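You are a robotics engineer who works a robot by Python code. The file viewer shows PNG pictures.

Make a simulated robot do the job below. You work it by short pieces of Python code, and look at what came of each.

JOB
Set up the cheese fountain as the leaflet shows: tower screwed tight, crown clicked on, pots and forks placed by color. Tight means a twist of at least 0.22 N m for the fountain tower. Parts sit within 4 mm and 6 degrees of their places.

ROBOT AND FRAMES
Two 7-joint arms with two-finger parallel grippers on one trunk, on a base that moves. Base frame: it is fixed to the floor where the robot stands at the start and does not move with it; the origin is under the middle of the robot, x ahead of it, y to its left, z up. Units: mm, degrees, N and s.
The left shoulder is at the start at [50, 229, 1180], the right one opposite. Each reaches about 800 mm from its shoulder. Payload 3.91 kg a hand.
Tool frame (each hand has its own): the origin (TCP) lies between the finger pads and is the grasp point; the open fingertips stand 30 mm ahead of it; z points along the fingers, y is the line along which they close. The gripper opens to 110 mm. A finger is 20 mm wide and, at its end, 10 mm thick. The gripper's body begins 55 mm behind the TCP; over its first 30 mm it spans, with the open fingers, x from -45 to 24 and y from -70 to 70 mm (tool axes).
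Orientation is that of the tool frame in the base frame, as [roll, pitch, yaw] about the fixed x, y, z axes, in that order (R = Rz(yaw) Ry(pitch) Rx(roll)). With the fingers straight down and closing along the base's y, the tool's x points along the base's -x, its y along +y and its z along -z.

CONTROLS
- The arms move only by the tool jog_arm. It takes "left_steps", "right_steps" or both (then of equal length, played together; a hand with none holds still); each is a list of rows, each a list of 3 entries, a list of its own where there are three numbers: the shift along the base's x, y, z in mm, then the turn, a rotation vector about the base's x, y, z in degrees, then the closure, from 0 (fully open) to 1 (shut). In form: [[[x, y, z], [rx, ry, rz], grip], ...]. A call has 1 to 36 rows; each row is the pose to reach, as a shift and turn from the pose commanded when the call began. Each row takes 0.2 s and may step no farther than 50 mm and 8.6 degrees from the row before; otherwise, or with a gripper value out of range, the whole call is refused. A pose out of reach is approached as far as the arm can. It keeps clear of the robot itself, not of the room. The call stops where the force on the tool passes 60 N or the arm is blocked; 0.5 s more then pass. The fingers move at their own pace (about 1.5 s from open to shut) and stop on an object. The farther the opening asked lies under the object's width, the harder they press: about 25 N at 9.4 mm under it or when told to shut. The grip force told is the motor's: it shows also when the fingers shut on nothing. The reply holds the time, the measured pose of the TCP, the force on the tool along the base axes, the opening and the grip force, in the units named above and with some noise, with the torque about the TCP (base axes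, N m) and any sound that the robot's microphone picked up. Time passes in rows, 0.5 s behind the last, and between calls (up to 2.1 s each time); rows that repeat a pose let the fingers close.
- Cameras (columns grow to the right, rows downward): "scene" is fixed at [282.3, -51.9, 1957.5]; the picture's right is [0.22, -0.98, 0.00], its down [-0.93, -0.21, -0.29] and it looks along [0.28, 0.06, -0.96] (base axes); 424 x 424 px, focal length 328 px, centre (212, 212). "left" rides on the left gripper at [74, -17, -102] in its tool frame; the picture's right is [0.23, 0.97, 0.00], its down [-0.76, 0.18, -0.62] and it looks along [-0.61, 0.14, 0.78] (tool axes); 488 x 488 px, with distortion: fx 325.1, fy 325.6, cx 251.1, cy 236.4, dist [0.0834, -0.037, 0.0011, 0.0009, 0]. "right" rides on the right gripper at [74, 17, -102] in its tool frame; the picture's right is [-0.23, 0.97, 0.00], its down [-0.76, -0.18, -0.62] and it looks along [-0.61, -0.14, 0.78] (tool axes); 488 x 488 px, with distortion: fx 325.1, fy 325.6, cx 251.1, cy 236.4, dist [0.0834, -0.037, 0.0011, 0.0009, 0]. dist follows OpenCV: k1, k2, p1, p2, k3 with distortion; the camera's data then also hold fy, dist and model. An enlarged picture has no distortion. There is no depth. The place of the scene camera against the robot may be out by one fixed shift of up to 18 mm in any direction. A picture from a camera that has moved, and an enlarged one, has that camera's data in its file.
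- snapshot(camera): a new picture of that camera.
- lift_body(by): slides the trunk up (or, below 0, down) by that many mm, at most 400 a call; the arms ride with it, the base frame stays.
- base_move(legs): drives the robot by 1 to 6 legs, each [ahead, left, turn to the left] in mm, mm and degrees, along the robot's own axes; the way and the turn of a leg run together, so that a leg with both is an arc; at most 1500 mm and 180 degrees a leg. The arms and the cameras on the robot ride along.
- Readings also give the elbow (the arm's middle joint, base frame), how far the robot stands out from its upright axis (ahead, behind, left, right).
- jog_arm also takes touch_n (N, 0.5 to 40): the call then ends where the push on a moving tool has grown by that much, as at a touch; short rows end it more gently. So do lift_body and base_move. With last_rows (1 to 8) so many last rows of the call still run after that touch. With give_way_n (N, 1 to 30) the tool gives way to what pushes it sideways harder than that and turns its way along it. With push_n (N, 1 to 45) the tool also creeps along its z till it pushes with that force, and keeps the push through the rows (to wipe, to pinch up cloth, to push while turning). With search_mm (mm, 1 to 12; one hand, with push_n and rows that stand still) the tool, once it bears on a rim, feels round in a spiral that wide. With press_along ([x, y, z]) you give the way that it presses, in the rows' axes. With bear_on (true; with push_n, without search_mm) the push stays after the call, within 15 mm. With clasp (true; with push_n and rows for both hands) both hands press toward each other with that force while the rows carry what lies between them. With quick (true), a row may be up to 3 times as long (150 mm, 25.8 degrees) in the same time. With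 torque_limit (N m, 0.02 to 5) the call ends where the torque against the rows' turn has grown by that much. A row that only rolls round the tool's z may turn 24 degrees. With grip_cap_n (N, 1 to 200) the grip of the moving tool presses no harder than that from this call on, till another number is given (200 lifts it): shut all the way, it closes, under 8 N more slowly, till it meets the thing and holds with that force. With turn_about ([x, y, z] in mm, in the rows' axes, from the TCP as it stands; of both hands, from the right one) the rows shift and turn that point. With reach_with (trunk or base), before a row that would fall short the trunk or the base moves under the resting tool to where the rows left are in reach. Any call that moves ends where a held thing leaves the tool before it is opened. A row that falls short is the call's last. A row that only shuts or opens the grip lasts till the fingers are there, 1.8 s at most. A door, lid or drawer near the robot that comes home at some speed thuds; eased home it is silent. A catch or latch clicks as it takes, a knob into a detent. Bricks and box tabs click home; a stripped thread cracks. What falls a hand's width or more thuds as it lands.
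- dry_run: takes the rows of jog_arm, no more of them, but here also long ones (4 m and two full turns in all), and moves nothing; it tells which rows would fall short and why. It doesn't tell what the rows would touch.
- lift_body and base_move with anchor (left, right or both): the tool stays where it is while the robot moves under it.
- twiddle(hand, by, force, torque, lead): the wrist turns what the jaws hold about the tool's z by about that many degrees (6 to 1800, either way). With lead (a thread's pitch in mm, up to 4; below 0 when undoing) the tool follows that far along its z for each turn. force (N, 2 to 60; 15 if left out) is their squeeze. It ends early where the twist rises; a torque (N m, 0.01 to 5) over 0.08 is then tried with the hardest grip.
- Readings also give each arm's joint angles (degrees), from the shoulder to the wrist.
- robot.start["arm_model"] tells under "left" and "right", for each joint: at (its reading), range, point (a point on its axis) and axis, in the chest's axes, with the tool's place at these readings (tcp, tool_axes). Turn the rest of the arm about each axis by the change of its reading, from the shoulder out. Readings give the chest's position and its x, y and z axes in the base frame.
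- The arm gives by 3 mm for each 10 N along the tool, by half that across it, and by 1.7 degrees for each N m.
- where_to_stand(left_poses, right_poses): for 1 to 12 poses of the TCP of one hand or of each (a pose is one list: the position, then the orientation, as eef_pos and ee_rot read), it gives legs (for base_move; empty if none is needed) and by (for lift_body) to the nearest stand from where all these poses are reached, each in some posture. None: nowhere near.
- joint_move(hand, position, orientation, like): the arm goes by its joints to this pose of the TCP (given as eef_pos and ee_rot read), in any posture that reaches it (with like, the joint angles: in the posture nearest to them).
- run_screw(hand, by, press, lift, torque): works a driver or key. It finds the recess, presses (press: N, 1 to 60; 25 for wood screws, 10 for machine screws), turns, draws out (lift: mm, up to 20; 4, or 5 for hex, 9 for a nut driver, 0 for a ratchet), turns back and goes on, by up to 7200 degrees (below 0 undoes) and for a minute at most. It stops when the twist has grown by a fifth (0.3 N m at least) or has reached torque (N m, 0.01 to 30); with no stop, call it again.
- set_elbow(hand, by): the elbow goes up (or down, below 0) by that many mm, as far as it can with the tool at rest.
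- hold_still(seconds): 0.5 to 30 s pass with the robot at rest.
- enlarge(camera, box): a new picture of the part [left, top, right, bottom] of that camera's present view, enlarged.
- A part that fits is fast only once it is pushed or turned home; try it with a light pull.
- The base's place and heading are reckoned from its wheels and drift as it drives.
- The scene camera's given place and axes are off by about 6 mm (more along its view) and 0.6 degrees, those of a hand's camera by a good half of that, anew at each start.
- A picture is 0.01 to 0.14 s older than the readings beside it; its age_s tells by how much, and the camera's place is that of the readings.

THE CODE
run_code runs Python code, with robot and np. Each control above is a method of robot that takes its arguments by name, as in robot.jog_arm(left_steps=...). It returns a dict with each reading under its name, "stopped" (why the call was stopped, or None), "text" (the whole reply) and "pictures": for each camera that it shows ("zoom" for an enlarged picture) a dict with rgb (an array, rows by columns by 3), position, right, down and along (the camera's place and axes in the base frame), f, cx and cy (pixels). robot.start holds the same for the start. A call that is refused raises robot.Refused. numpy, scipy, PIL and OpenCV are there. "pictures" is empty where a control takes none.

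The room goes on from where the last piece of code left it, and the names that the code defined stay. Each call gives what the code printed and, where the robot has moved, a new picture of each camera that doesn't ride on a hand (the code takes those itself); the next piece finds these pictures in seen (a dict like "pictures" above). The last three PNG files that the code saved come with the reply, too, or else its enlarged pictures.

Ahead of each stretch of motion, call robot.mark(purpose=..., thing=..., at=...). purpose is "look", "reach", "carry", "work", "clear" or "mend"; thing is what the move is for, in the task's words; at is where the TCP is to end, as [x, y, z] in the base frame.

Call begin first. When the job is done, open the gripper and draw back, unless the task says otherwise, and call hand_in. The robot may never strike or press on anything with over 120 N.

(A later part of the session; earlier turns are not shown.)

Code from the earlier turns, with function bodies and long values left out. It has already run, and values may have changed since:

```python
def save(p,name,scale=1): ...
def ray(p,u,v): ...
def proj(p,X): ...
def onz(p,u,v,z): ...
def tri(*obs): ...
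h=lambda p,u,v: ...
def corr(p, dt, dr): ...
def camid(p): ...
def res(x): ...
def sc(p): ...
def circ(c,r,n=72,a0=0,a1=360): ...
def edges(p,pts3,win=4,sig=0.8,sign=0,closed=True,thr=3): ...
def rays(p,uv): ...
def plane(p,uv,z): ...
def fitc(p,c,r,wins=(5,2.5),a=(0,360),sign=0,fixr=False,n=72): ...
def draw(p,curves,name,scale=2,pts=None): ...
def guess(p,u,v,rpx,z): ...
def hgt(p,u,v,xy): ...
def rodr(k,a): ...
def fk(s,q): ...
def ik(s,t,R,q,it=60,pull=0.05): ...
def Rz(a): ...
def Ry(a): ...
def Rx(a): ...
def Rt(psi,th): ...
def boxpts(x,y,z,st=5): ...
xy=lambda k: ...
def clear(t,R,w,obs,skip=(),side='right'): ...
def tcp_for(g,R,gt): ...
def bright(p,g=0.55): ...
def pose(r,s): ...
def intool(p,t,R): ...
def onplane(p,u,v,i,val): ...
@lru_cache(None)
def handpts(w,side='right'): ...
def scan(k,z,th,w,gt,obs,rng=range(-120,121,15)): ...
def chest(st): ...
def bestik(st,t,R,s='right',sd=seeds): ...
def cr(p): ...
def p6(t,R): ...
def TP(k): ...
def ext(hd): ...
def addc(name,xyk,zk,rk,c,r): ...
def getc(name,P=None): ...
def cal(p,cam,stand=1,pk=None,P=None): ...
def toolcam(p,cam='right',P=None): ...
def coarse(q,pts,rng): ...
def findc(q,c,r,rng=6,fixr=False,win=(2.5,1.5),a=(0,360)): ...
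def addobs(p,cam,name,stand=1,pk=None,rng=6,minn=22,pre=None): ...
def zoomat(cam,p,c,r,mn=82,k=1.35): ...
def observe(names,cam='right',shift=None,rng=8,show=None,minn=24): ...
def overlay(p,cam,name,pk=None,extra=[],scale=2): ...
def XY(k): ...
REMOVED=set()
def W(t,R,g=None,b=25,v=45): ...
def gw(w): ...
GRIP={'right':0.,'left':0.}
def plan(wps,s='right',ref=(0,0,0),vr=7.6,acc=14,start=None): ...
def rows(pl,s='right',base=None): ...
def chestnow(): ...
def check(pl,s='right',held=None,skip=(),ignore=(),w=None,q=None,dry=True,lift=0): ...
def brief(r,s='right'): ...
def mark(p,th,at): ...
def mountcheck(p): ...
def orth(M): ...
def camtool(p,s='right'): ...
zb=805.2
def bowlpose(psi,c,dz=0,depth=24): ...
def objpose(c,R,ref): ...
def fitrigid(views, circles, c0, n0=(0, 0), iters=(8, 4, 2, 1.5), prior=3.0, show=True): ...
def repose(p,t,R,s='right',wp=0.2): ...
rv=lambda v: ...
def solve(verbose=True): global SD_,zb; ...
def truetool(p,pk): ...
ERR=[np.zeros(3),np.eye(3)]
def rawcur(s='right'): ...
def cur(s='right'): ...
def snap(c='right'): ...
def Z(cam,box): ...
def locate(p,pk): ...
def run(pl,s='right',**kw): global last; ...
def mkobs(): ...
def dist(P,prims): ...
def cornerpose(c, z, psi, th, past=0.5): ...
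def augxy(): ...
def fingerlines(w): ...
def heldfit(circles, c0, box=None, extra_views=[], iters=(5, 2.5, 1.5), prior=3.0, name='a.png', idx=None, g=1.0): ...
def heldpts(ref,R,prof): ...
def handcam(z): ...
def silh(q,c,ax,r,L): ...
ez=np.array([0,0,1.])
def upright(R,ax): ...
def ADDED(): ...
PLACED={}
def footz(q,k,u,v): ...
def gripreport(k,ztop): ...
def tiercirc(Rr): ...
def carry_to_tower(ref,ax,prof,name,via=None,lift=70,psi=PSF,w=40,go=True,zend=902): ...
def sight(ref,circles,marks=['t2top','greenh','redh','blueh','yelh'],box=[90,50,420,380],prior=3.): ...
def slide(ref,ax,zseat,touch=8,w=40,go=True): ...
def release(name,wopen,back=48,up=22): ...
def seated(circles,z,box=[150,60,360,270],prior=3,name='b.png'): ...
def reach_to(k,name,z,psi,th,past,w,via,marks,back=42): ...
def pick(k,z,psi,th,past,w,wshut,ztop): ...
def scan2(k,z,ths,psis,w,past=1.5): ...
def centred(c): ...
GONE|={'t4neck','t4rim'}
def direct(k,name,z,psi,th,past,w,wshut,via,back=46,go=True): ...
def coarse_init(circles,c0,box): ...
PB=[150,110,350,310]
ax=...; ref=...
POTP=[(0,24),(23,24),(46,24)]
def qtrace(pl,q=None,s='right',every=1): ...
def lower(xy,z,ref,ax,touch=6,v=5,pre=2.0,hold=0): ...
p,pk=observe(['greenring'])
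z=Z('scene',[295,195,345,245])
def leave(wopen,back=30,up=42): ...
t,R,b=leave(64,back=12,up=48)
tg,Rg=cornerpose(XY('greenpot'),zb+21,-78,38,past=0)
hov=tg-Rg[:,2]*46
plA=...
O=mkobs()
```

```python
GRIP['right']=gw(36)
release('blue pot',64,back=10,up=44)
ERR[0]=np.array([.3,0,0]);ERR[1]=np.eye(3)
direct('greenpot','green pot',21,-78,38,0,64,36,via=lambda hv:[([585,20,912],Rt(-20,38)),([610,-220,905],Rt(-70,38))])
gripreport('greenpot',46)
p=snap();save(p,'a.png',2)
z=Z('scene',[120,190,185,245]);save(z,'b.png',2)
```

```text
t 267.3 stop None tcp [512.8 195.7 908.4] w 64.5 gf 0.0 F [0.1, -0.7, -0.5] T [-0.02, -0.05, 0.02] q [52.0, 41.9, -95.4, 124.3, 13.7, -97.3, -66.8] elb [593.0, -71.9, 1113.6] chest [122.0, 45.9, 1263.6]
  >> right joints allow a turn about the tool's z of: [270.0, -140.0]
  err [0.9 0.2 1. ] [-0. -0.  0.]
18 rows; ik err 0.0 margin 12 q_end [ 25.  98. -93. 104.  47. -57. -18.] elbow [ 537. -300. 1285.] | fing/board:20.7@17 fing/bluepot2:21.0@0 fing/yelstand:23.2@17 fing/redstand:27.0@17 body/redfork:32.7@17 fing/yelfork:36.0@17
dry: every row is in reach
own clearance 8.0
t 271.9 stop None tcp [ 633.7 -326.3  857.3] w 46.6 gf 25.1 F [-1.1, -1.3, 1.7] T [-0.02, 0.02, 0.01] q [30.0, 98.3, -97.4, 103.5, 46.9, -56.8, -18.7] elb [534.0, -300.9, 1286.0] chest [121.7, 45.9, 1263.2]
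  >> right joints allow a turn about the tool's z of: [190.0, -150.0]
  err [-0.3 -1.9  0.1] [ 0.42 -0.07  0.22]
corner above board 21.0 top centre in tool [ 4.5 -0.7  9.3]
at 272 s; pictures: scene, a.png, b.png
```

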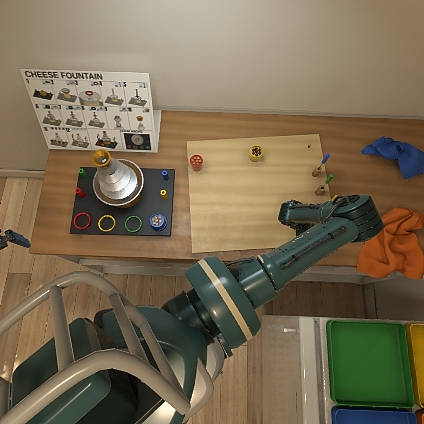

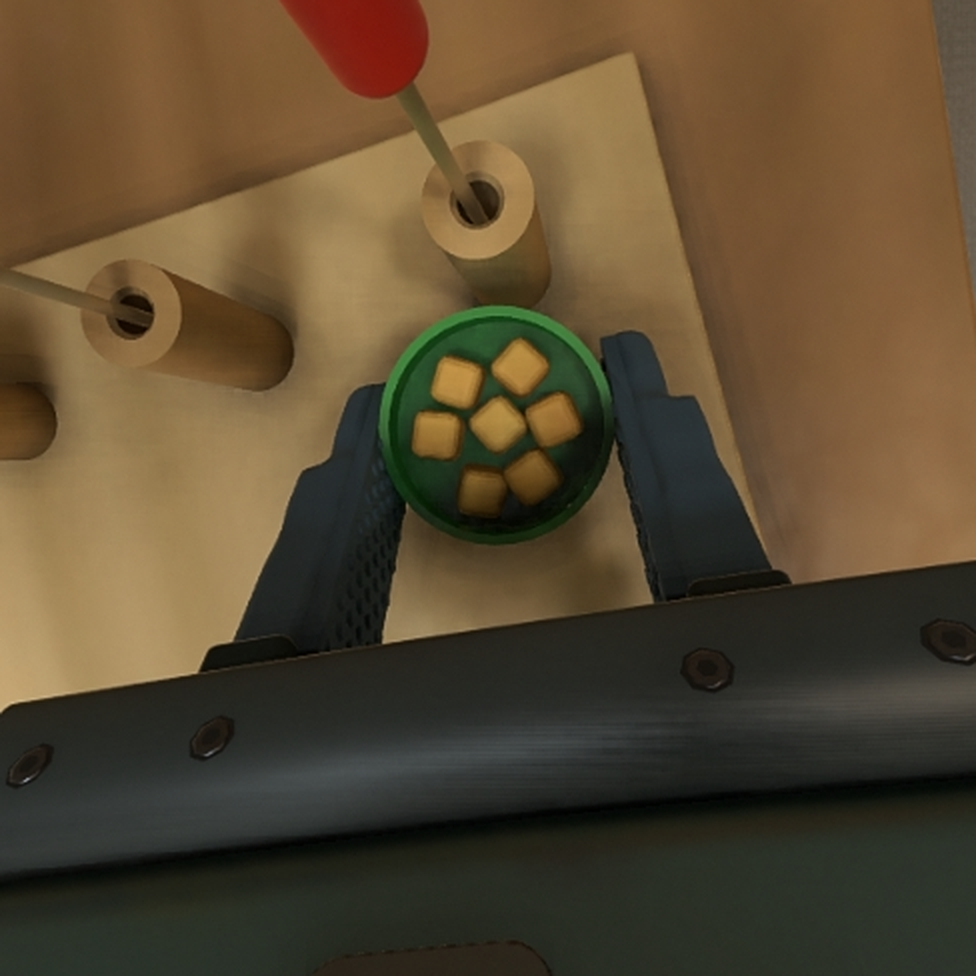

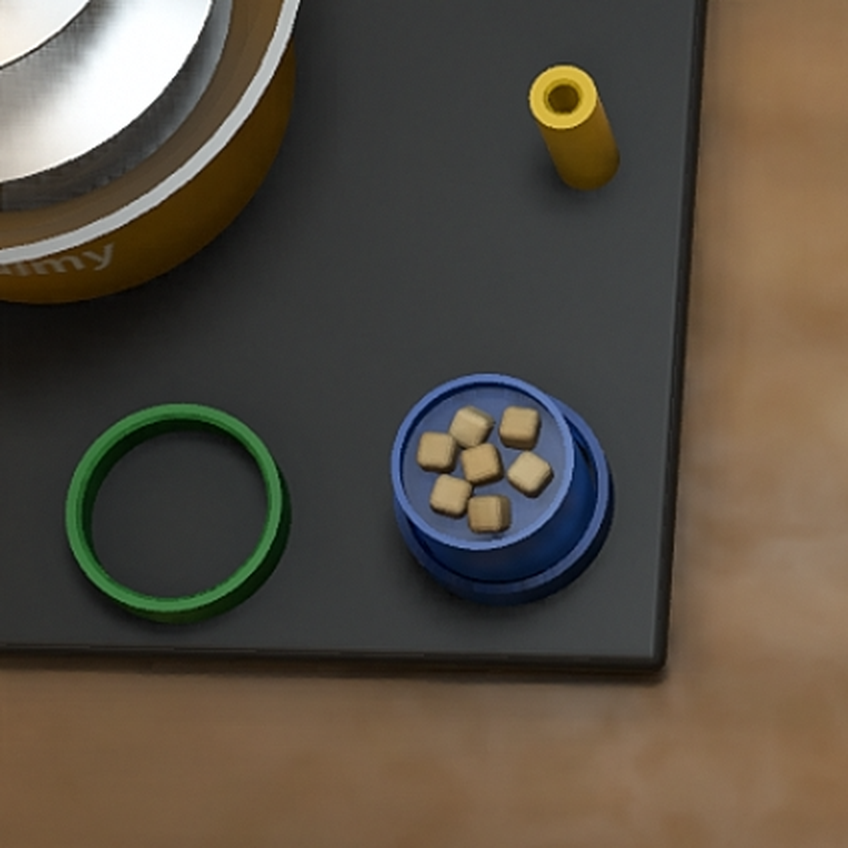

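```python
p,pk=observe(['redstand','yelstand']);solve(False);locate(p,pk)
FV={'greenpot_grip':(p,pk)}
POTC=[(46,24.0),(46,22.0)]
def potfit(k):
    t,R=cur();c0=centred(np.r_[XY(k),zb]);
    ref_,ax_,c,Rm=heldfit(POTC[:1],c0,box=PB,prior=0.5)
    ax2=R.T@ez; top=c+Rm[:,2]*46; ref2=R.T@(top-46*ez-t)
    print('fit bottom',c.round(1),'ref',ref_.round(2),ax_.round(3),'| ref2',ref2.round(2),ax2.round(3));return ref2,ax2
ref,ax=potfit('greenpot')
REMOVED.add('greenpot');GONE.add('greenpot')
t,R=cur();held=heldpts(ref,R,POTP);c0=t+R@ref
c=np.r_[XY('greenring'),830.5]
for psi in (15,25,35):
    Rp=upright(Rt(psi,38),ax)
    pl=plan([W(objpose(c0+[-2,14,30],R,ref),R,b=20,v=30),W(objpose([612,-200,858],Rt(-65,38),ref),Rt(-65,38),b=60),W(objpose([595,30,868],Rt(psi-40,38),ref),Rt(psi-40,38),b=100),W(objpose([530,205,876],Rt(psi-8,38),ref),Rt(psi-8,38),b=40),W(objpose(c+[0,-3,40],Rp,ref),Rp,b=22),W(objpose(c,Rp,ref),Rp,v=25)],ref=ref)
    print(psi);check(pl,held=held,w=46)
```

```text
redstand:miss | yelstand:[ 1.2 -1.2] dr0.10 n63
obs 269 bad [('t4rim', 'scene', None, 1.0)] zb 806.7 F [622.9 360.1] right [ 0.11 -4.66 -0.94  0.14 -0.05 -0.02]
local error [-0.29  0.82 -0.96] [-0.01  0.09 -0.05] sd [0.41 0.38 0.53 0.1  0.09 0.1 ]
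fit [ 6.3590e+02 -3.3545e+02  8.0674e+02  1.0000e-02  2.0000e-02] inliers 73 / 73
fit bottom [ 635.9 -335.5  806.7] ref [-22.12  -0.28  45.57] [ 0.61  -0.001 -0.792] | ref2 [-22.11  -0.29  45.57] [ 0.61  -0.001 -0.792]
15
19 rows; ik err 0.0 margin 5 q_end [ 54.  24. -94. 103.  19. -97. -65.] elbow [ 562.   18. 1091.] | held/greenring:4.9@18 held/redstand:11.9@0 held/bluepot2:15.9@15 held/redfork:20.4@0 fing/redstand:24.3@0 fing/greenring:24.6@18
dry: every row is in reach
25
20 rows; ik err 0.0 margin 11 q_end [ 51.  28. -91. 107.  14. -92. -75.] elbow [ 565.   -8. 1083.] | held/greenring:4.9@19 held/redstand:12.0@0 held/bluepot2:15.7@16 held/redfork:20.5@0 fing/redstand:24.4@0 fing/greenring:24.6@19
dry: every row is in reach
35
21 rows; ik err 0.0 margin 9 q_end [ 48.  32. -88. 110.  11. -85. -85.] elbow [ 568.  -33. 1080.] | held/greenring:4.9@20 held/redstand:12.0@0 held/bluepot2:15.2@17 held/redfork:20.5@0 fing/redstand:24.5@0 fing/greenring:24.6@20
dry: every row is in reach
at 272 s; pictures: scene, a.png
```

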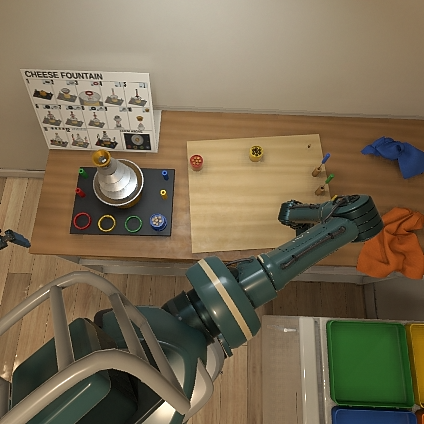

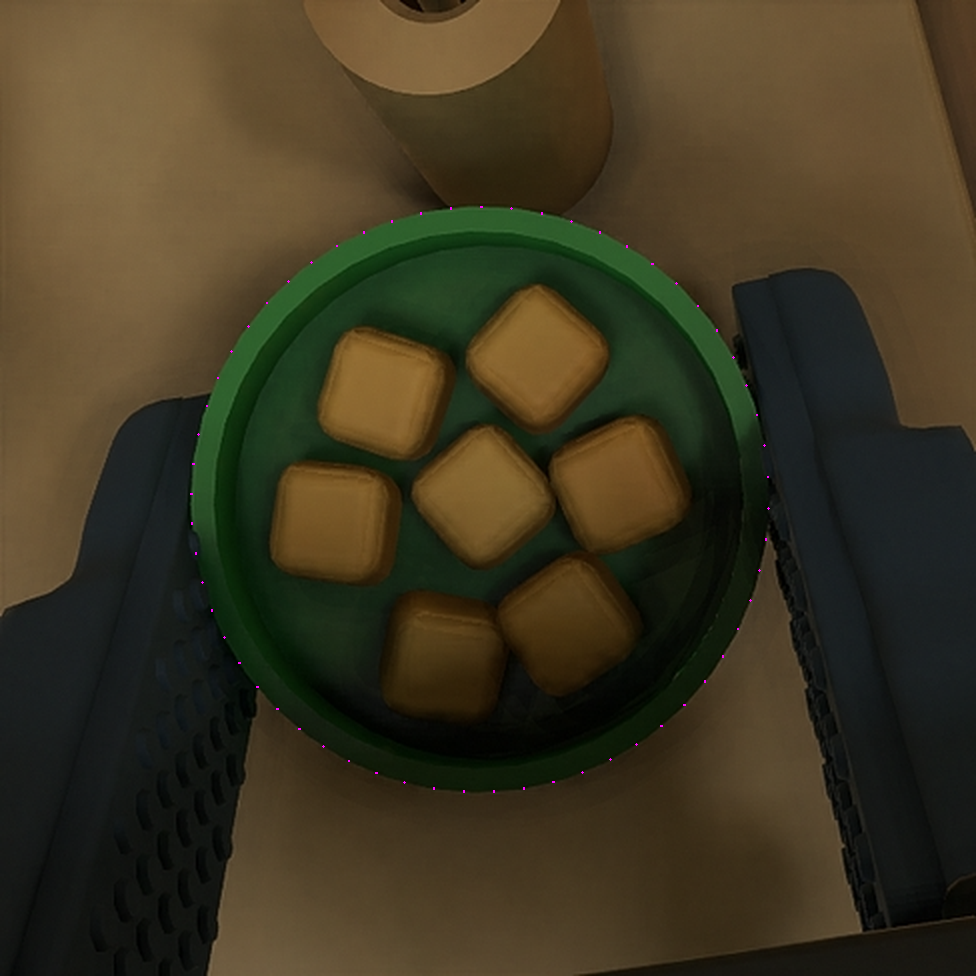

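```python
PLACED['bluepot2']=[(XY('bluering'),24,24,811.6,862)]
psi=25;Rp=upright(Rt(psi,38),ax)
pl=plan([W(objpose(c0+[-2,14,30],R,ref),R,b=20,v=30),W(objpose([612,-200,858],Rt(-65,38),ref),Rt(-65,38),b=60),W(objpose([595,30,872],Rt(psi-40,38),ref),Rt(psi-40,38),b=100),W(objpose([533,205,881],Rt(psi-8,38),ref),Rt(psi-8,38),b=40),W(objpose(c+[0,-3,46],Rp,ref),Rp,b=22),W(objpose(c,Rp,ref),Rp,v=25)],ref=ref)
check(pl,held=held,w=46)
ERR[0]=np.array([.3,-.8,-.4]);ERR[1]=np.eye(3)
mark('carry','green pot',objpose(np.r_[XY('greenring'),811.6],Rp,ref))
run(pl)
p,pk=observe(['yelring','yelh','b2rim']);solve(False);locate(p,pk)
t,R=cur();print('pot bottom',(t+R@ref).round(1),'ring',XY('greenring'))
save(p,'a.png',2)
```

```text
20 rows; ik err 0.0 margin 10 q_end [ 51.  28. -91. 107.  14. -92. -75.] elbow [ 565.   -8. 1084.] | held/greenring:4.9@19 held/redstand:12.0@0 held/bluepot2:17.2@14 held/redfork:20.5@0 fing/redstand:24.4@0 fing/greenring:24.6@19
dry: every row is in reach
t 276.3 stop None tcp [499.7 287.1 878.7] w 46.6 gf 25.0 F [1.1, -0.1, -1.4] T [-0.02, 0.01, 0.01] q [52.9, 27.5, -93.6, 106.0, 16.0, -90.7, -72.7] elb [566.0, 0.3, 1090.4] chest [122.0, 46.0, 1263.4]
  >> right joints allow a turn about the tool's z of: [220.0, -140.0]
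  err [ 0.7  3.2 -1.8] [ 0.12  0.15 -0.22]
yelring:[-0.2  0.6] dr0.03 n72 | yelh:out | b2rim:out
obs 270 bad [('t4rim', 'scene', None, 1.0)] zb 806.7 F [622.9 360.1] right [ 0.11 -4.66 -0.94  0.14 -0.05 -0.02]
local error [ 0.12 -0.47 -0.53] [-0.04 -0.02 -0.08] sd [0.34 0.37 0.4  0.09 0.09 0.1 ]
pot bottom [508.9 291.3 828.6] ring [508.5131501  287.75699421]
at 276 s; pictures: scene, a.png
```

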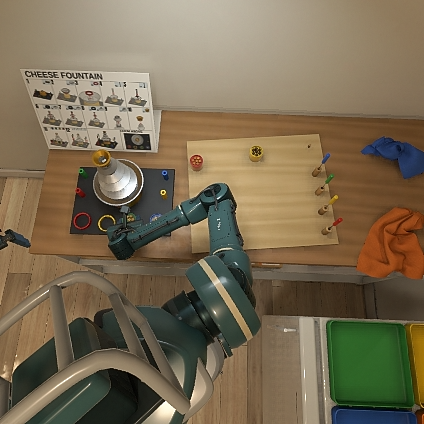

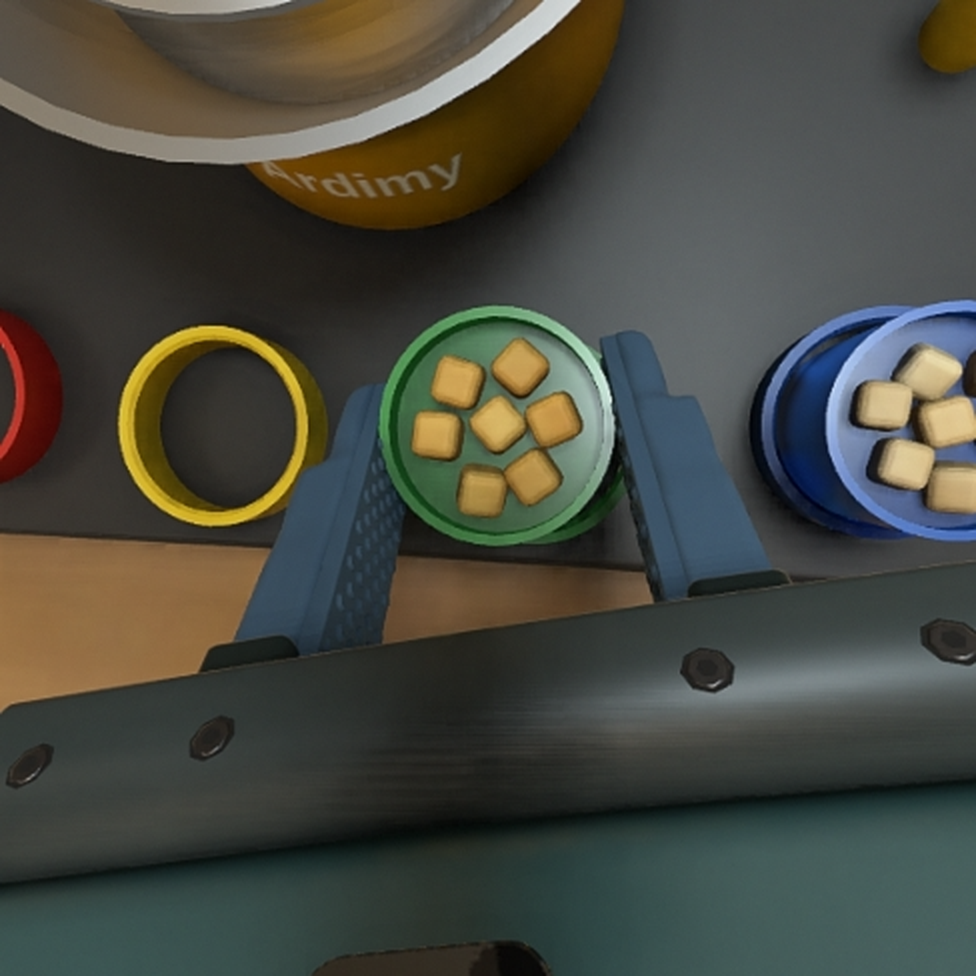

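```python
lower(XY('greenring')+[0,0.8],810.2,ref,ax,pre=0.6)
p,pk=observe(['yelring']);solve(False);locate(p,pk)
t,R=cur();print('pot bottom',(t+R@ref).round(1),'ring',XY('greenring'))
save(p,'a.png',2)
```

```text
t 277.6 stop None tcp [499.4 281.6 861.1] w 46.6 gf 25.4 F [0.3, -1.0, 2.8] T [-0.06, -0.12, -0.01] q [51.4, 27.3, -94.7, 104.2, 14.2, -89.0, -71.8] elb [565.7, -4.5, 1084.1] chest [121.8, 45.7, 1263.5]
  >> right joints allow a turn about the tool's z of: [220.0, -140.0]
  err [ 0.2 -2.8  0.8] [ 0.05  0.01 -0.06]
bottom [508.7 285.8 811. ] tilt 0.05
yelring:[ 0.3 -0.7] dr-0.05 n72
obs 271 bad [('t4rim', 'scene', None, 1.0)] zb 806.7 F [622.9 360.1] right [ 0.11 -4.66 -0.94  0.14 -0.05 -0.02]
local error [-0.06  0.71  0.32] [ 0.04  0.05 -0.06] sd [0.32 0.35 0.39 0.09 0.09 0.1 ]
pot bottom [508.5 287.  811.8] ring [508.51930033 287.74168653]
at 278 s; pictures: scene, a.png
```

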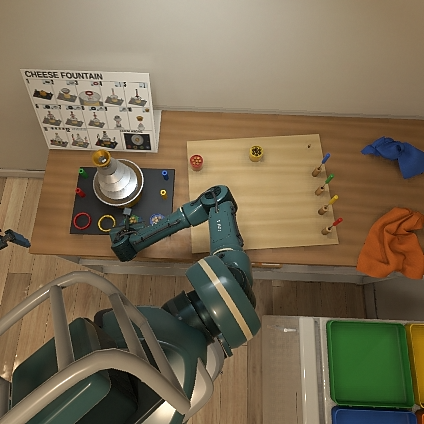

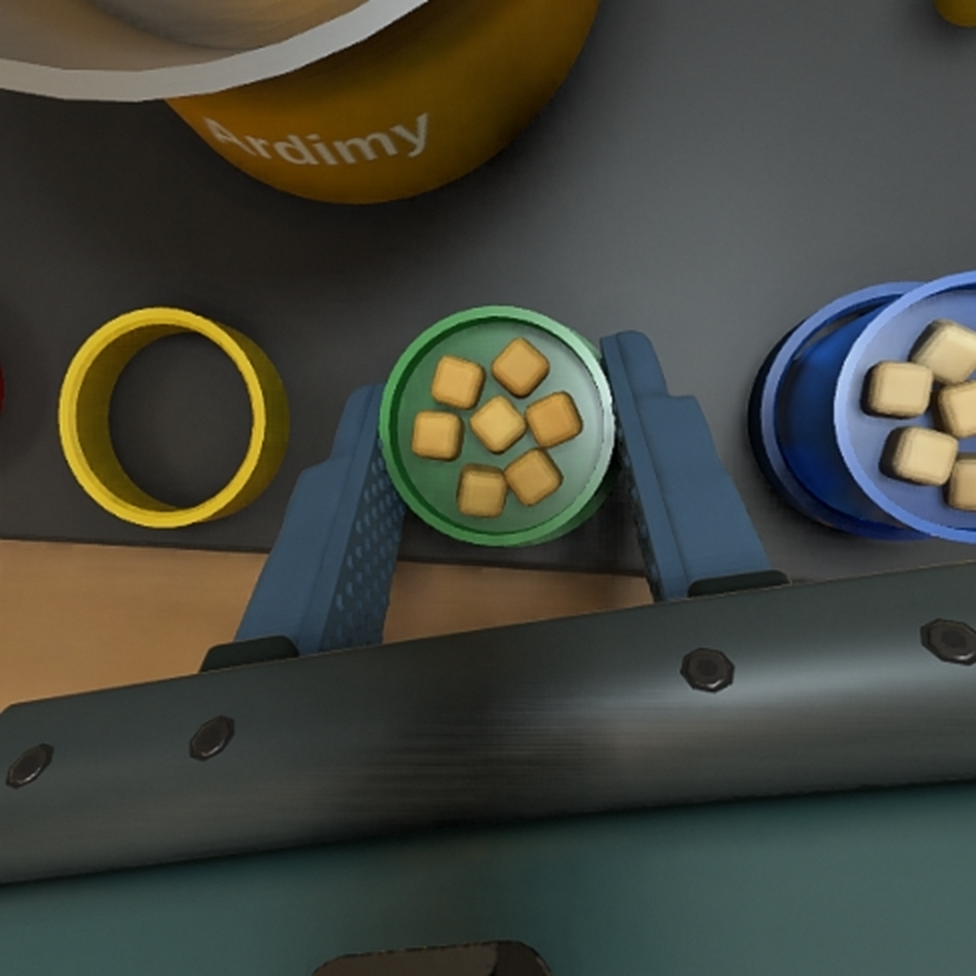

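```python
PLACED['greenpot2']=[(XY('greenring'),24,24,811.6,862)]
t,R,b=leave(64,back=10,up=48)
for psi in (0,15):
    tg,Rg=cornerpose(XY('yelpot'),zb+21,psi,38,past=0);hov=tg-Rg[:,2]*46
    g0=GRIP['right'];GRIP['right']=gw(64)
    plA=plan([W(b,R,gw(64),b=25,v=35),W([600,140,920],Rt(18,38),gw(64),b=100),W([770,-60,915],Rg,gw(64),b=60),W(hov,Rg,gw(64),b=18),W(tg,Rg,gw(64),v=22)]);GRIP['right']=g0
    check(plA,skip=('yelpot','greenpot2'))
```

```text
17 rows; ik err 0.0 margin 18 q_end [ 47.  77. -87.  79.  33. -35. -89.] elbow [ 581. -237. 1203.] | fing/greenring:14.5@0 fing/bluepot2:16.4@0 fing/board:20.7@16 fing/bluering:21.8@0 fing/yelring:30.2@0 fing/bowl:32.3@3
dry: every row is in reach
17 rows; ik err 0.0 margin 18 q_end [  46.   80.  -89.   77.   37.  -20. -104.] elbow [ 576. -247. 1212.] | fing/greenring:14.5@0 fing/bluepot2:16.4@0 fing/board:20.7@16 fing/bluering:21.8@0 fing/yelring:30.2@0 fing/bowl:32.4@3
dry: every row is in reach
at 278 s; pictures: scene
```

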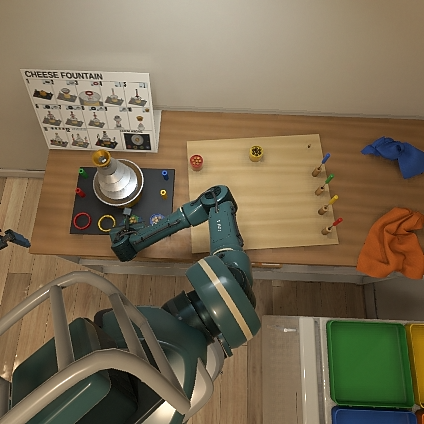

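```python
release('green pot',64,back=10,up=48)
ERR[0]=np.array([.3,0,0]);ERR[1]=np.eye(3)
direct('yelpot','yellow pot',21,5,38,0,64,36,via=lambda hv:[([595,135,920],Rt(18,38)),([770,-70,912],None)])
gripreport('yelpot',46)
ref,ax=potfit('yelpot')
z=Z('scene',[110,195,175,245]);save(z,'b.png',2)
```

```text
t 279.5 stop None tcp [489.4 276.2 908.6] w 63.7 gf 0.0 F [-0.5, -0.5, 0.4] T [0.05, 0.03, 0.01] q [54.2, 28.7, -92.1, 112.5, 17.6, -96.2, -72.7] elb [573.5, -5.3, 1099.2] chest [122.0, 45.8, 1263.4]
  >> right joints allow a turn about the tool's z of: [220.0, -140.0]
  err [-0.9 -1.2 -0.5] [-0.08  0.18  0.1 ]
16 rows; ik err 0.0 margin 17 q_end [ 46.  78. -88.  79.  34. -30. -93.] elbow [ 579. -241. 1207.] | fing/greenpot2:17.3@0 fing/bluepot2:18.6@1 fing/board:20.7@15 fing/bowl:35.9@2 body/yelpot:49.8@15 fing/yelh:51.2@4
dry: every row is in reach
own clearance 8.0
t 283.8 stop None tcp [861.6 -80.2 855. ] w 46.8 gf 25.2 F [0.1, 0.1, 0.5] T [0.01, 0.01, -0.01] q [50.2, 77.6, -93.1, 78.3, 32.8, -29.4, -91.2] elb [582.1, -238.1, 1206.9] chest [121.4, 46.3, 1264.9]
  >> right joints allow a turn about the tool's z of: [360.0, -100.0]
  err [-1.1  0.9 -2.2] [-0.15 -0.11  0.18]
corner above board 18.8 top centre in tool [8.  1.1 9.2]
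fit [ 8.7266e+02 -7.8980e+01  8.0636e+02 -0.0000e+00 -1.0000e-02] inliers 74 / 74
fit bottom [872.7 -79.  806.4] ref [-21.49  -0.38  44.96] [ 0.617  0.003 -0.787] | ref2 [-21.5   -0.38  44.95] [ 0.617  0.003 -0.787]
at 284 s; pictures: scene, a.png, b.png
```

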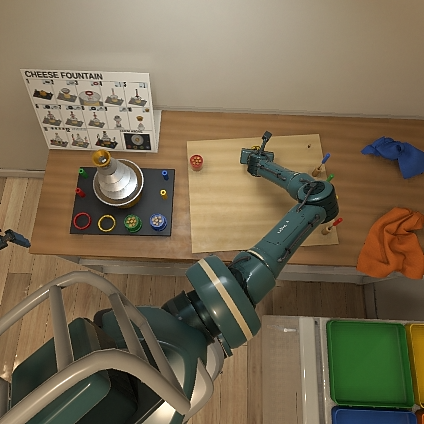

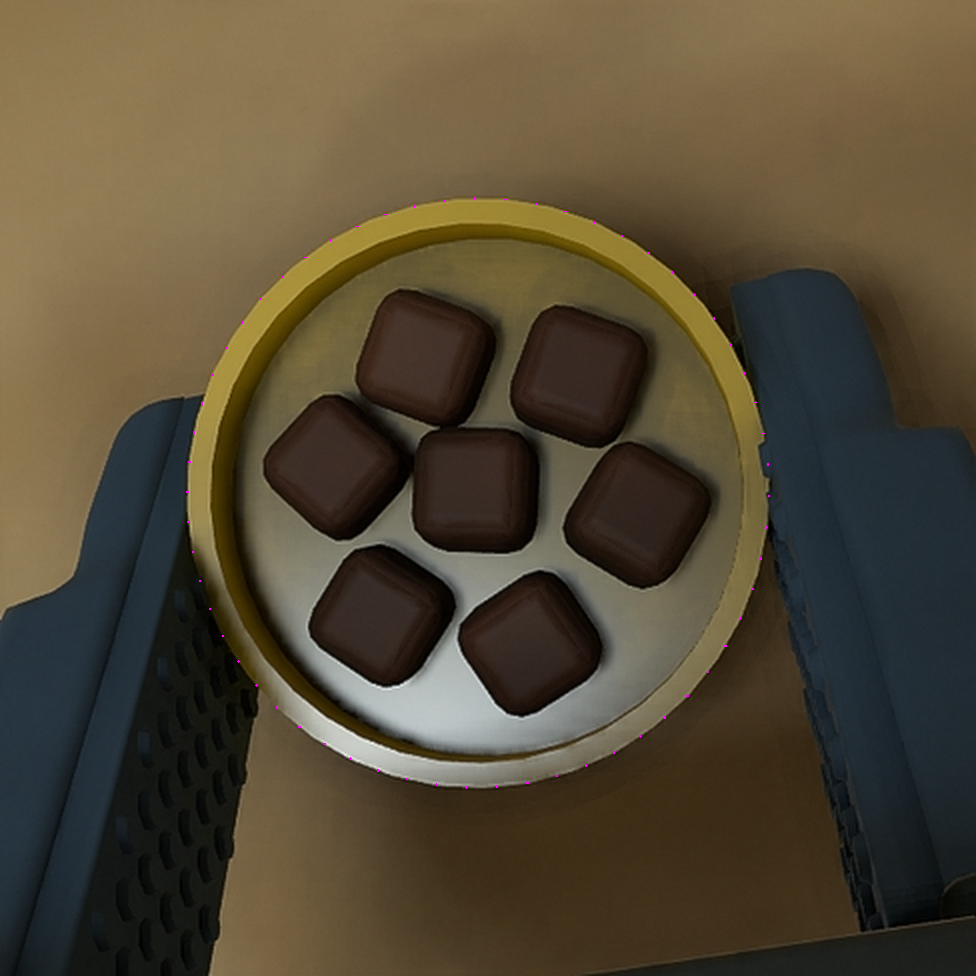

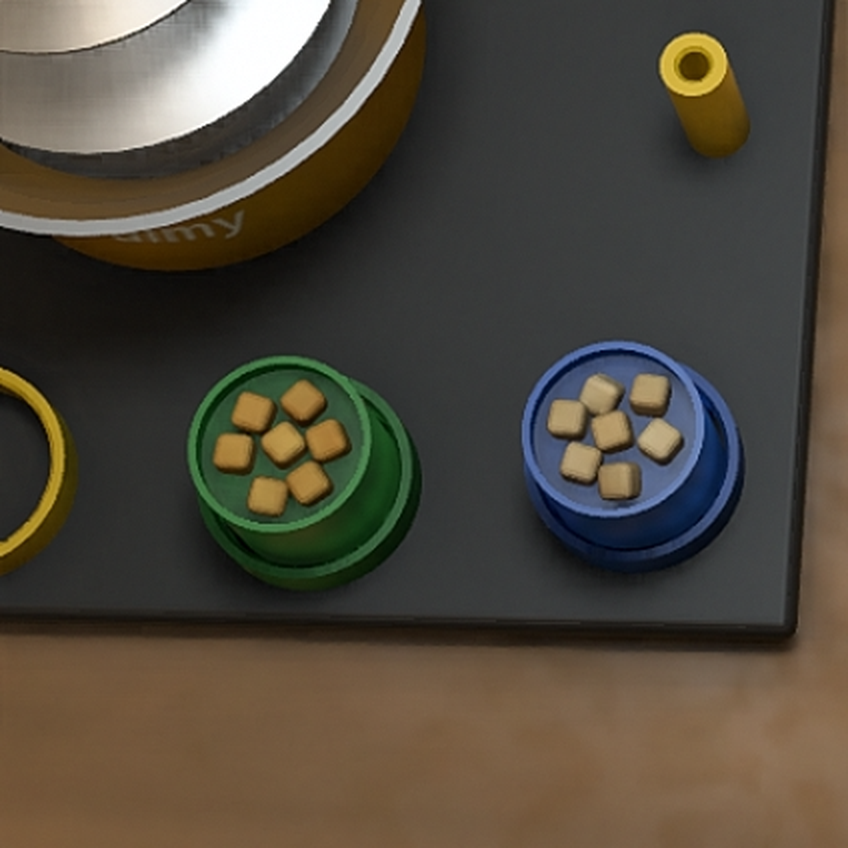

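```python
REMOVED.add('yelpot');GONE.add('yelpot')
t,R=cur();held=heldpts(ref,R,POTP);c0=t+R@ref
c=np.r_[XY('yelring'),831.5]
def ypl(psi):
    Rp=upright(Rt(psi,38),ax)
    return Rp,plan([W(objpose(c0+[-5,2,45],R,ref),R,b=35,v=35),W(objpose([560,130,880],Rt(psi-8,38),ref),Rt(psi-8,38),b=100),W(objpose([496,285,881],Rp,ref),Rp,b=40),W(objpose(c+[-2,-4,46],Rp,ref),Rp,b=22),W(objpose(c+[0,-1.5,0],Rp,ref),Rp,v=25)],ref=ref)
for psi in (20,28,36):
    print(psi);check(ypl(psi)[1],held=held,w=46)
```

```text
20
19 rows; ik err 0.0 margin 12 q_end [ 54.  10. -90.  85.  18. -92. -74.] elbow [ 520.   80. 1085.] | held/yelring:5.9@18 held/greenpot2:18.1@14 held/bluepot2:18.2@11 fing/bowl:23.3@16 held/bowl:23.8@15 fing/yelring:24.7@18
dry: every row is in reach
28
19 rows; ik err 0.0 margin 12 q_end [ 53.  13. -89.  89.  16. -88. -81.] elbow [ 528.   64. 1081.] | held/yelring:5.9@18 held/greenpot2:18.1@14 held/bluepot2:18.2@11 fing/bowl:19.8@16 held/bowl:23.5@15 fing/yelring:24.7@18
dry: every row is in reach
36
19 rows; ik err 0.0 margin 11 q_end [ 52.  17. -88.  92.  15. -83. -87.] elbow [ 537.   49. 1080.] | held/yelring:5.9@18 fing/bowl:16.9@16 held/greenpot2:18.0@14 held/bluepot2:18.2@11 held/bowl:23.9@15 fing/yelring:24.7@18
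dry: every row is in reach
at 284 s; pictures: scene
```

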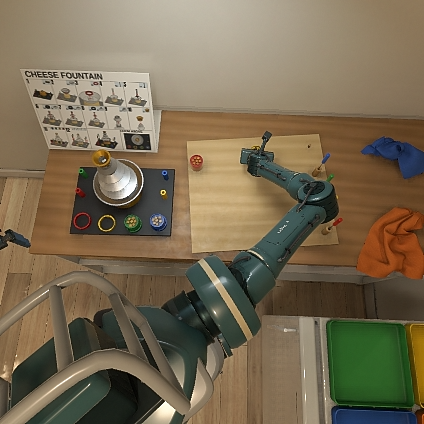

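```python
Rp,pl=ypl(22)
mark('carry','yellow pot',objpose(np.r_[XY('yelring'),811.6],Rp,ref))
run(pl)
p,pk=observe(['redring','redh']);solve(False);locate(p,pk)
t,R=cur();print('pot bottom',(t+R@ref).round(1),'ring',XY('yelring'))
save(p,'a.png',2)
```

```text
t 288.1 stop None tcp [480.8 375.  882.1] w 46.6 gf 24.5 F [-0.3, -0.6, -1.5] T [-0.02, 0.0, -0.02] q [55.8, 10.9, -91.2, 86.7, 19.4, -91.1, -74.0] elb [528.5, 79.2, 1091.4] chest [121.3, 45.4, 1263.4]
  >> right joints allow a turn about the tool's z of: [190.0, -130.0]
  err [2.1 1.1 2. ] [ 0.18 -0.25 -0.46]
redring:[ 0.9 -0.2] dr-0.16 n70 | redh:out
obs 272 bad [('t4rim', 'scene', None, 1.0)] zb 806.7 F [622.9 360.1] right [ 0.12 -4.66 -0.94  0.14 -0.06 -0.02]
local error [-0.94 -0.46  0.88] [0.07 0.03 0.03] sd [0.35 0.38 0.4  0.09 0.09 0.1 ]
pot bottom [490.  379.  834.4] ring [489.01484709 379.76229105]
at 288 s; pictures: scene, a.png
```

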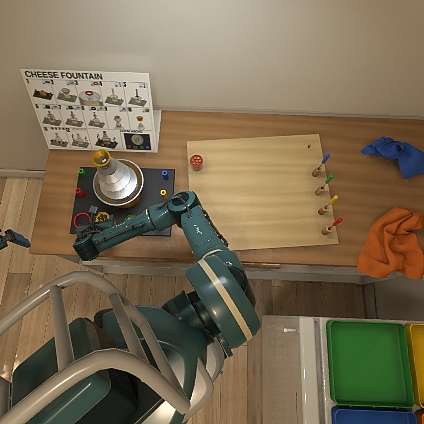

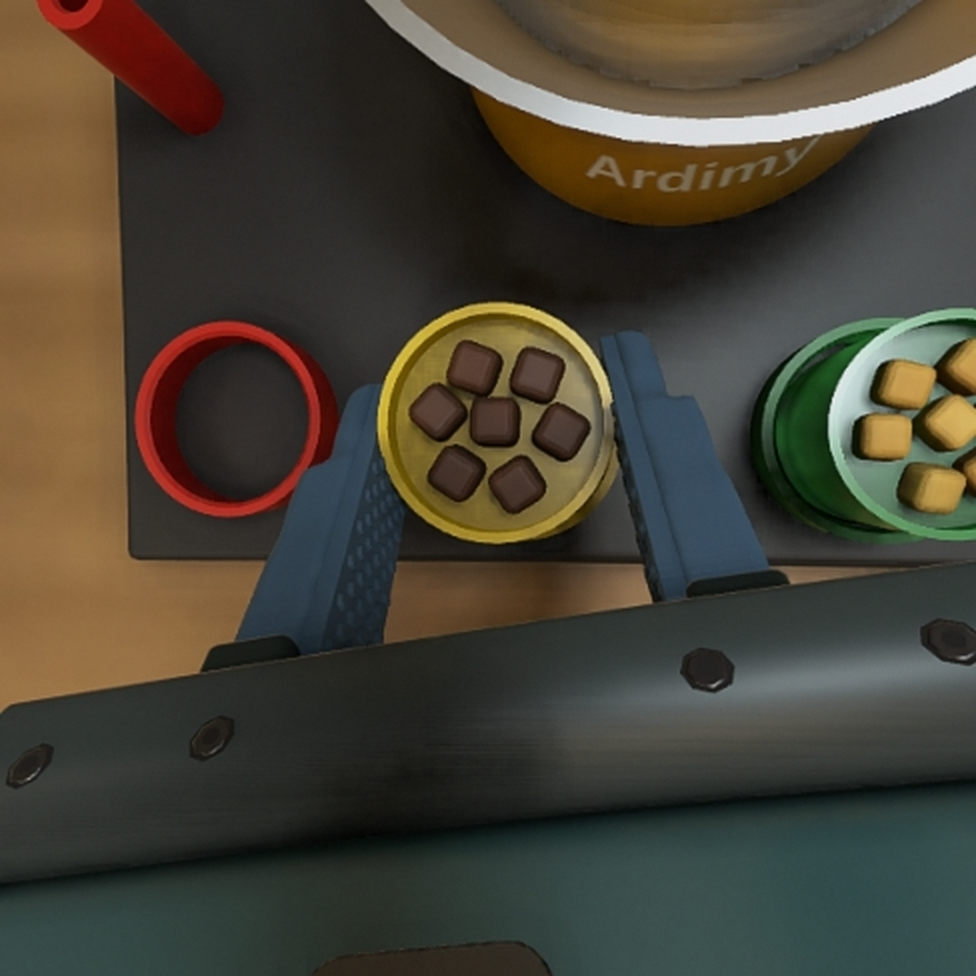

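```python
lower(XY('yelring')+[0.4,0],810.5,ref,ax,pre=3)
p,pk=observe(['redring']);solve(False);locate(p,pk)
t,R=cur();print('pot bottom',(t+R@ref).round(1),'ring',XY('yelring'))
save(p,'a.png',2)
```

```text
t 289.5 stop None tcp [480.1 376.3 860.4] w 46.6 gf 25.2 F [-0.6, -1.0, 3.3] T [0.07, -0.08, -0.03] q [54.2, 9.5, -92.1, 82.5, 18.4, -88.2, -73.8] elb [519.3, 84.6, 1081.6] chest [121.1, 45.0, 1263.5]
  >> right joints allow a turn about the tool's z of: [190.0, -130.0]
  err [-0.3  0.3  2.1] [-0.18  0.03 -0.15]
bottom [489.1 379.9 812.6] tilt 0.18
redring:[ 0.7 -0.2] dr-0.01 n72
obs 273 bad [('t4rim', 'scene', None, 1.0)] zb 806.7 F [622.9 360.1] right [ 0.12 -4.65 -0.94  0.14 -0.06 -0.01]
local error [-0.44  0.21 -0.01] [0.07 0.02 0.06] sd [0.32 0.35 0.38 0.09 0.09 0.1 ]
pot bottom [489.6 380.5 811.7] ring [489.03588412 379.75170844]
at 290 s; pictures: scene, a.png
```

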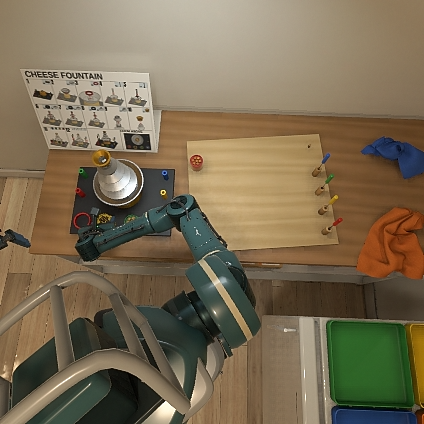

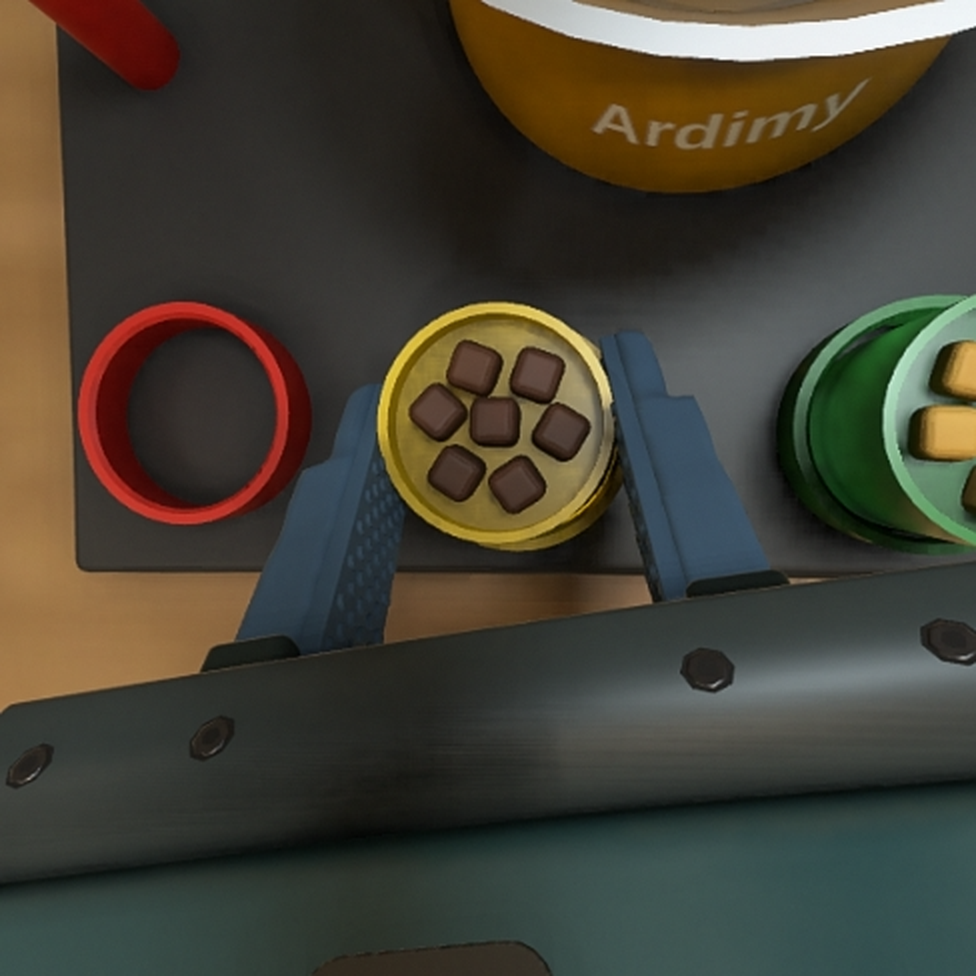

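```python
PLACED['yelpot2']=[(XY('yelring'),24,24,811.6,862)]
t,R,b=leave(64,back=14,up=50)
for psi in (20,30):
    tg,Rg=cornerpose(XY('redpot'),zb+21.5,psi,38,past=0);hov=tg-Rg[:,2]*46
    g0=GRIP['right'];GRIP['right']=gw(64)
    plA=plan([W(b,R,gw(64),b=25,v=35),W([490,255,922],R,gw(64),b=70),W([620,130,925],Rg,gw(64),b=70),W(hov,Rg,gw(64),b=18),W(tg,Rg,gw(64),v=22)]);GRIP['right']=g0
    q=check(plA,skip=('redpot','yelpot2'))
for psi in (20,30,40):
    Rp=Rt(psi,38);c=np.r_[XY('redring'),831.5]
    check(plan([W(objpose(c+[0,0,46],Rp,ref),Rp),W(objpose(c-[0,0,20],Rp,ref),Rp)]),w=64,skip=('yelpot2',))
```

```text
15 rows; ik err 0.0 margin 15 q_end [ 54.  62. -90.  90.  25. -48. -92.] elbow [ 603. -164. 1167.] | fing/yelring:13.5@0 fing/board:21.2@14 fing/greenpot2:21.7@2 fing/redring:24.0@0 fing/greenring:27.4@0 fing/bluepot2:29.8@4
dry: every row is in reach
15 rows; ik err 0.0 margin 15 q_end [  56.   64.  -93.   90.   26.  -39. -100.] elbow [ 603. -175. 1177.] | fing/yelring:13.6@0 fing/board:21.2@14 fing/greenpot2:21.6@2 fing/redring:24.0@0 fing/greenring:27.4@0 fing/bluepot2:29.6@4
dry: every row is in reach
7 rows; ik err 0.0 margin 15 q_end [ 56.  -8. -89.  54.  21. -80. -79.] elbow [ 449.  150. 1096.] | fing/redring:5.4@6 fing/yelring:9.9@0 fing/board:23.6@6 fing/greenpot2:29.2@0 fing/greenring:32.3@0 fing/bowl:33.6@2
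dry: every row is in reach
7 rows; ik err 0.0 margin 20 q_end [ 57.  -3. -91.  61.  21. -75. -85.] elbow [ 472.  134. 1094.] | fing/redring:5.4@6 fing/yelring:9.9@0 fing/board:23.6@6 fing/greenpot2:29.0@0 body/yelpot2:29.0@6 fing/bowl:31.9@2
dry: every row is in reach
7 rows; ik err 0.0 margin 24 q_end [ 57.   1. -92.  67.  21. -70. -91.] elbow [ 492.  120. 1096.] | fing/redring:5.4@6 fing/yelring:9.9@0 fing/board:23.6@6 body/yelpot2:26.7@6 fing/greenpot2:28.9@0 fing/bowl:30.3@2
dry: every row is in reach
at 290 s; pictures: scene
```

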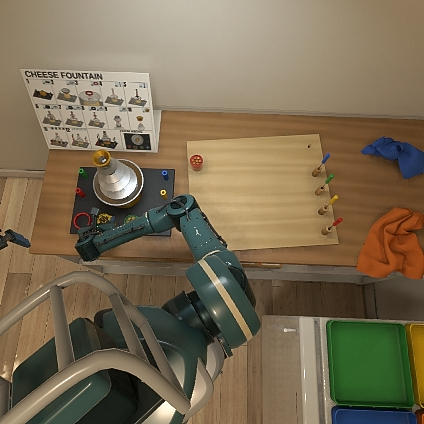

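```python
release('yellow pot',64,back=14,up=50)
ERR[0]=np.array([.3,0,0]);ERR[1]=np.eye(3)
direct('redpot','red pot',21.5,20,38,0,64,36,via=lambda hv:[([490,255,922],Rt(22,38)),([620,125,925],None)])
gripreport('redpot',46)
ref,ax=potfit('redpot')
z=Z('scene',[65,195,130,245]);save(z,'b.png',2)
```

```text
t 291.3 stop None tcp [467.4 370.2 908.5] w 63.7 gf 0.1 F [-0.8, -0.2, 1.0] T [0.02, -0.03, 0.0] q [56.8, 10.7, -89.8, 91.2, 20.8, -96.1, -74.0] elb [532.1, 85.9, 1094.1] chest [121.2, 45.3, 1263.4]
  >> right joints allow a turn about the tool's z of: [180.0, -130.0]
  err [ 0.4 -1.1 -1.9] [0.22 0.09 0.28]
14 rows; ik err 0.0 margin 16 q_end [ 54.  62. -90.  90.  25. -48. -91.] elbow [ 603. -164. 1167.] | fing/yelpot2:17.8@0 fing/greenpot2:20.3@1 fing/board:21.2@13 fing/bluepot2:29.0@3 fing/bowl:30.7@0 fing/yelh:41.8@7
dry: every row is in reach
own clearance 8.0
t 295.2 stop None tcp [772.9 121.8 857.8] w 46.4 gf 25.1 F [0.9, -0.6, -0.7] T [0.0, 0.0, -0.02] q [56.1, 62.2, -92.8, 91.3, 24.9, -47.9, -90.2] elb [605.4, -162.8, 1170.0] chest [122.0, 46.0, 1262.9]
  >> right joints allow a turn about the tool's z of: [360.0, -110.0]
  err [-1.9 -1.2  0.1] [-0.07 -0.03  0.34]
corner above board 21.6 top centre in tool [ 7.3 -0.4 12.1]
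fit [ 7.8555e+02  1.2666e+02  8.0675e+02 -1.0000e-02  0.0000e+00] inliers 74 / 74
fit bottom [785.6 126.7 806.8] ref [-20.97  -0.34  48.4 ] [ 0.616  0.001 -0.788] | ref2 [-20.97  -0.34  48.4 ] [ 0.616  0.001 -0.788]
at 295 s; pictures: scene, a.png, b.png
```

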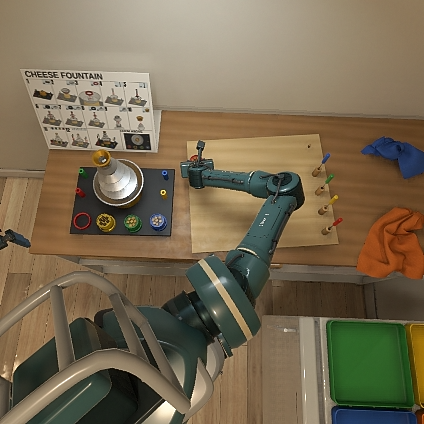

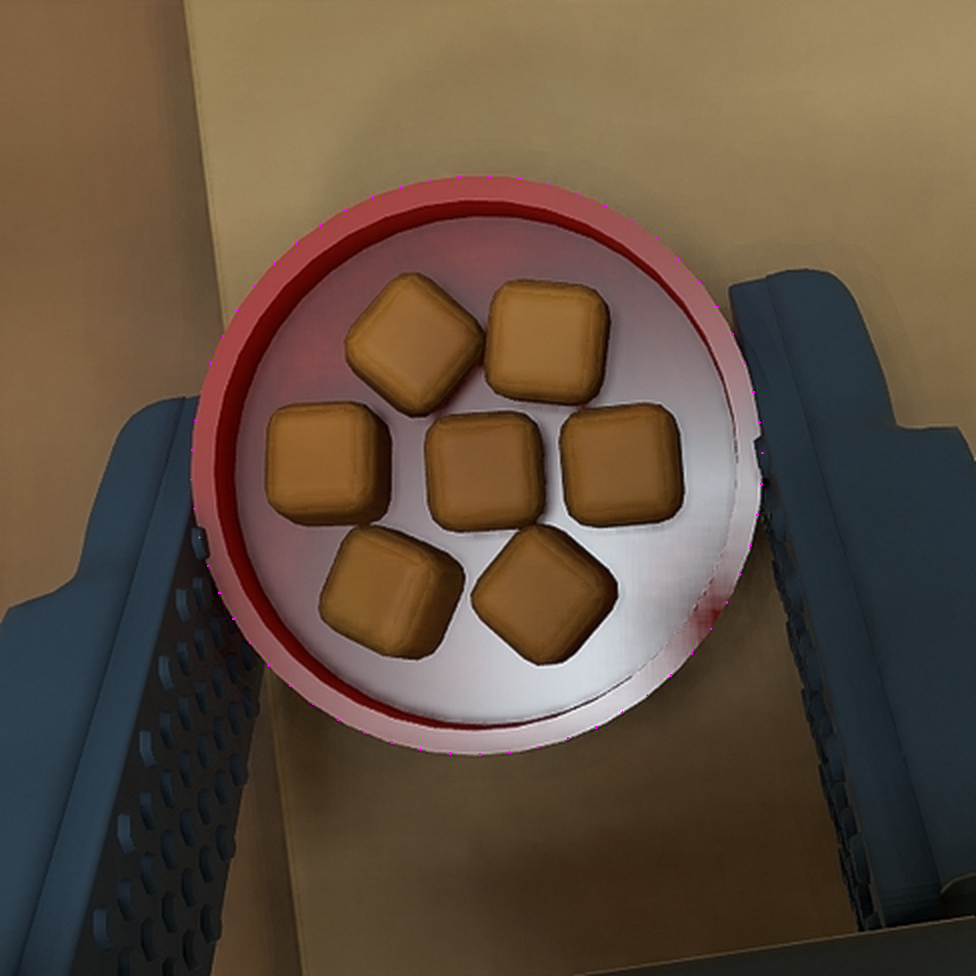

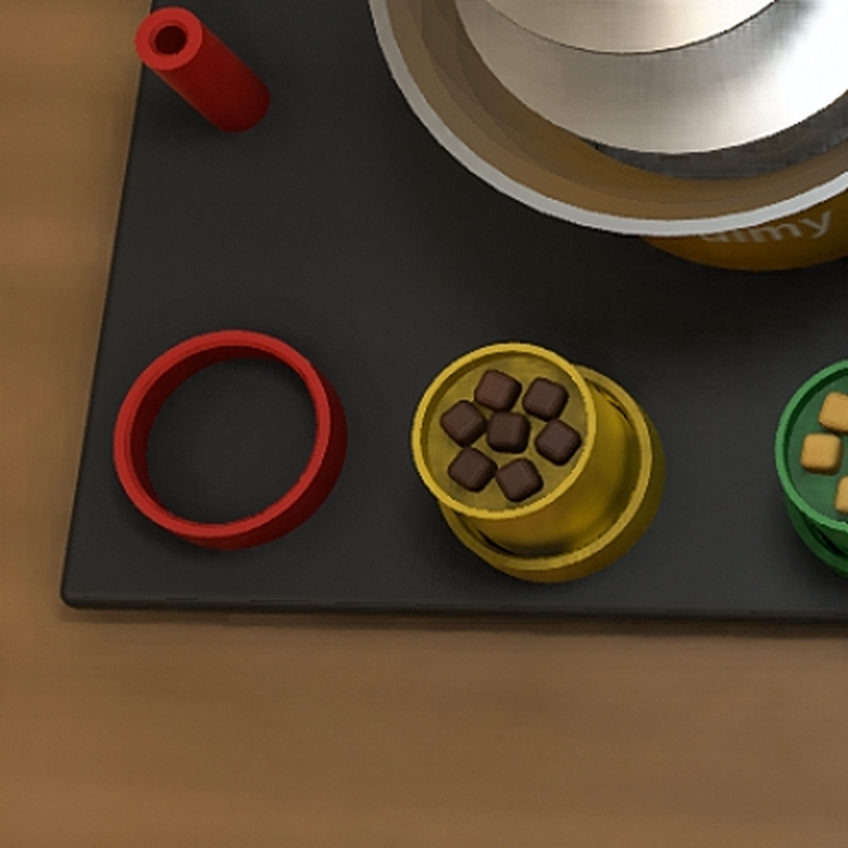

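```python
REMOVED.add('redpot');GONE.add('redpot')
t,R=cur();held=heldpts(ref,R,POTP);c0=t+R@ref
c=np.r_[XY('redring'),831.5]
Rp=upright(Rt(28,38),ax)
pl=plan([W(objpose(c0+[-8,-2,55],R,ref),R,b=40,v=35),W(objpose([590,150,883],R,ref),R,b=70),W(objpose([492,275,882],Rt(22,38),ref),Rt(22,38),b=50),W(objpose([478,380,881],Rt(24,38),ref),Rt(24,38),b=40),W(objpose(c+[0,-4,47],Rp,ref),Rp,b=22),W(objpose(c+[-.7,-1,0],Rp,ref),Rp,v=25)],ref=ref)
check(pl,held=held,w=46)
```

```text
17 rows; ik err 0.0 margin 13 q_end [ 59.  -3. -91.  65.  22. -80. -83.] elbow [ 480.  137. 1103.] | held/redring:5.9@16 held/yelpot2:18.5@12 held/greenpot2:19.7@10 held/bluepot2:20.4@8 fing/yelpot2:24.5@16 fing/redring:27.1@16
dry: every row is in reach
at 295 s; pictures: scene
```

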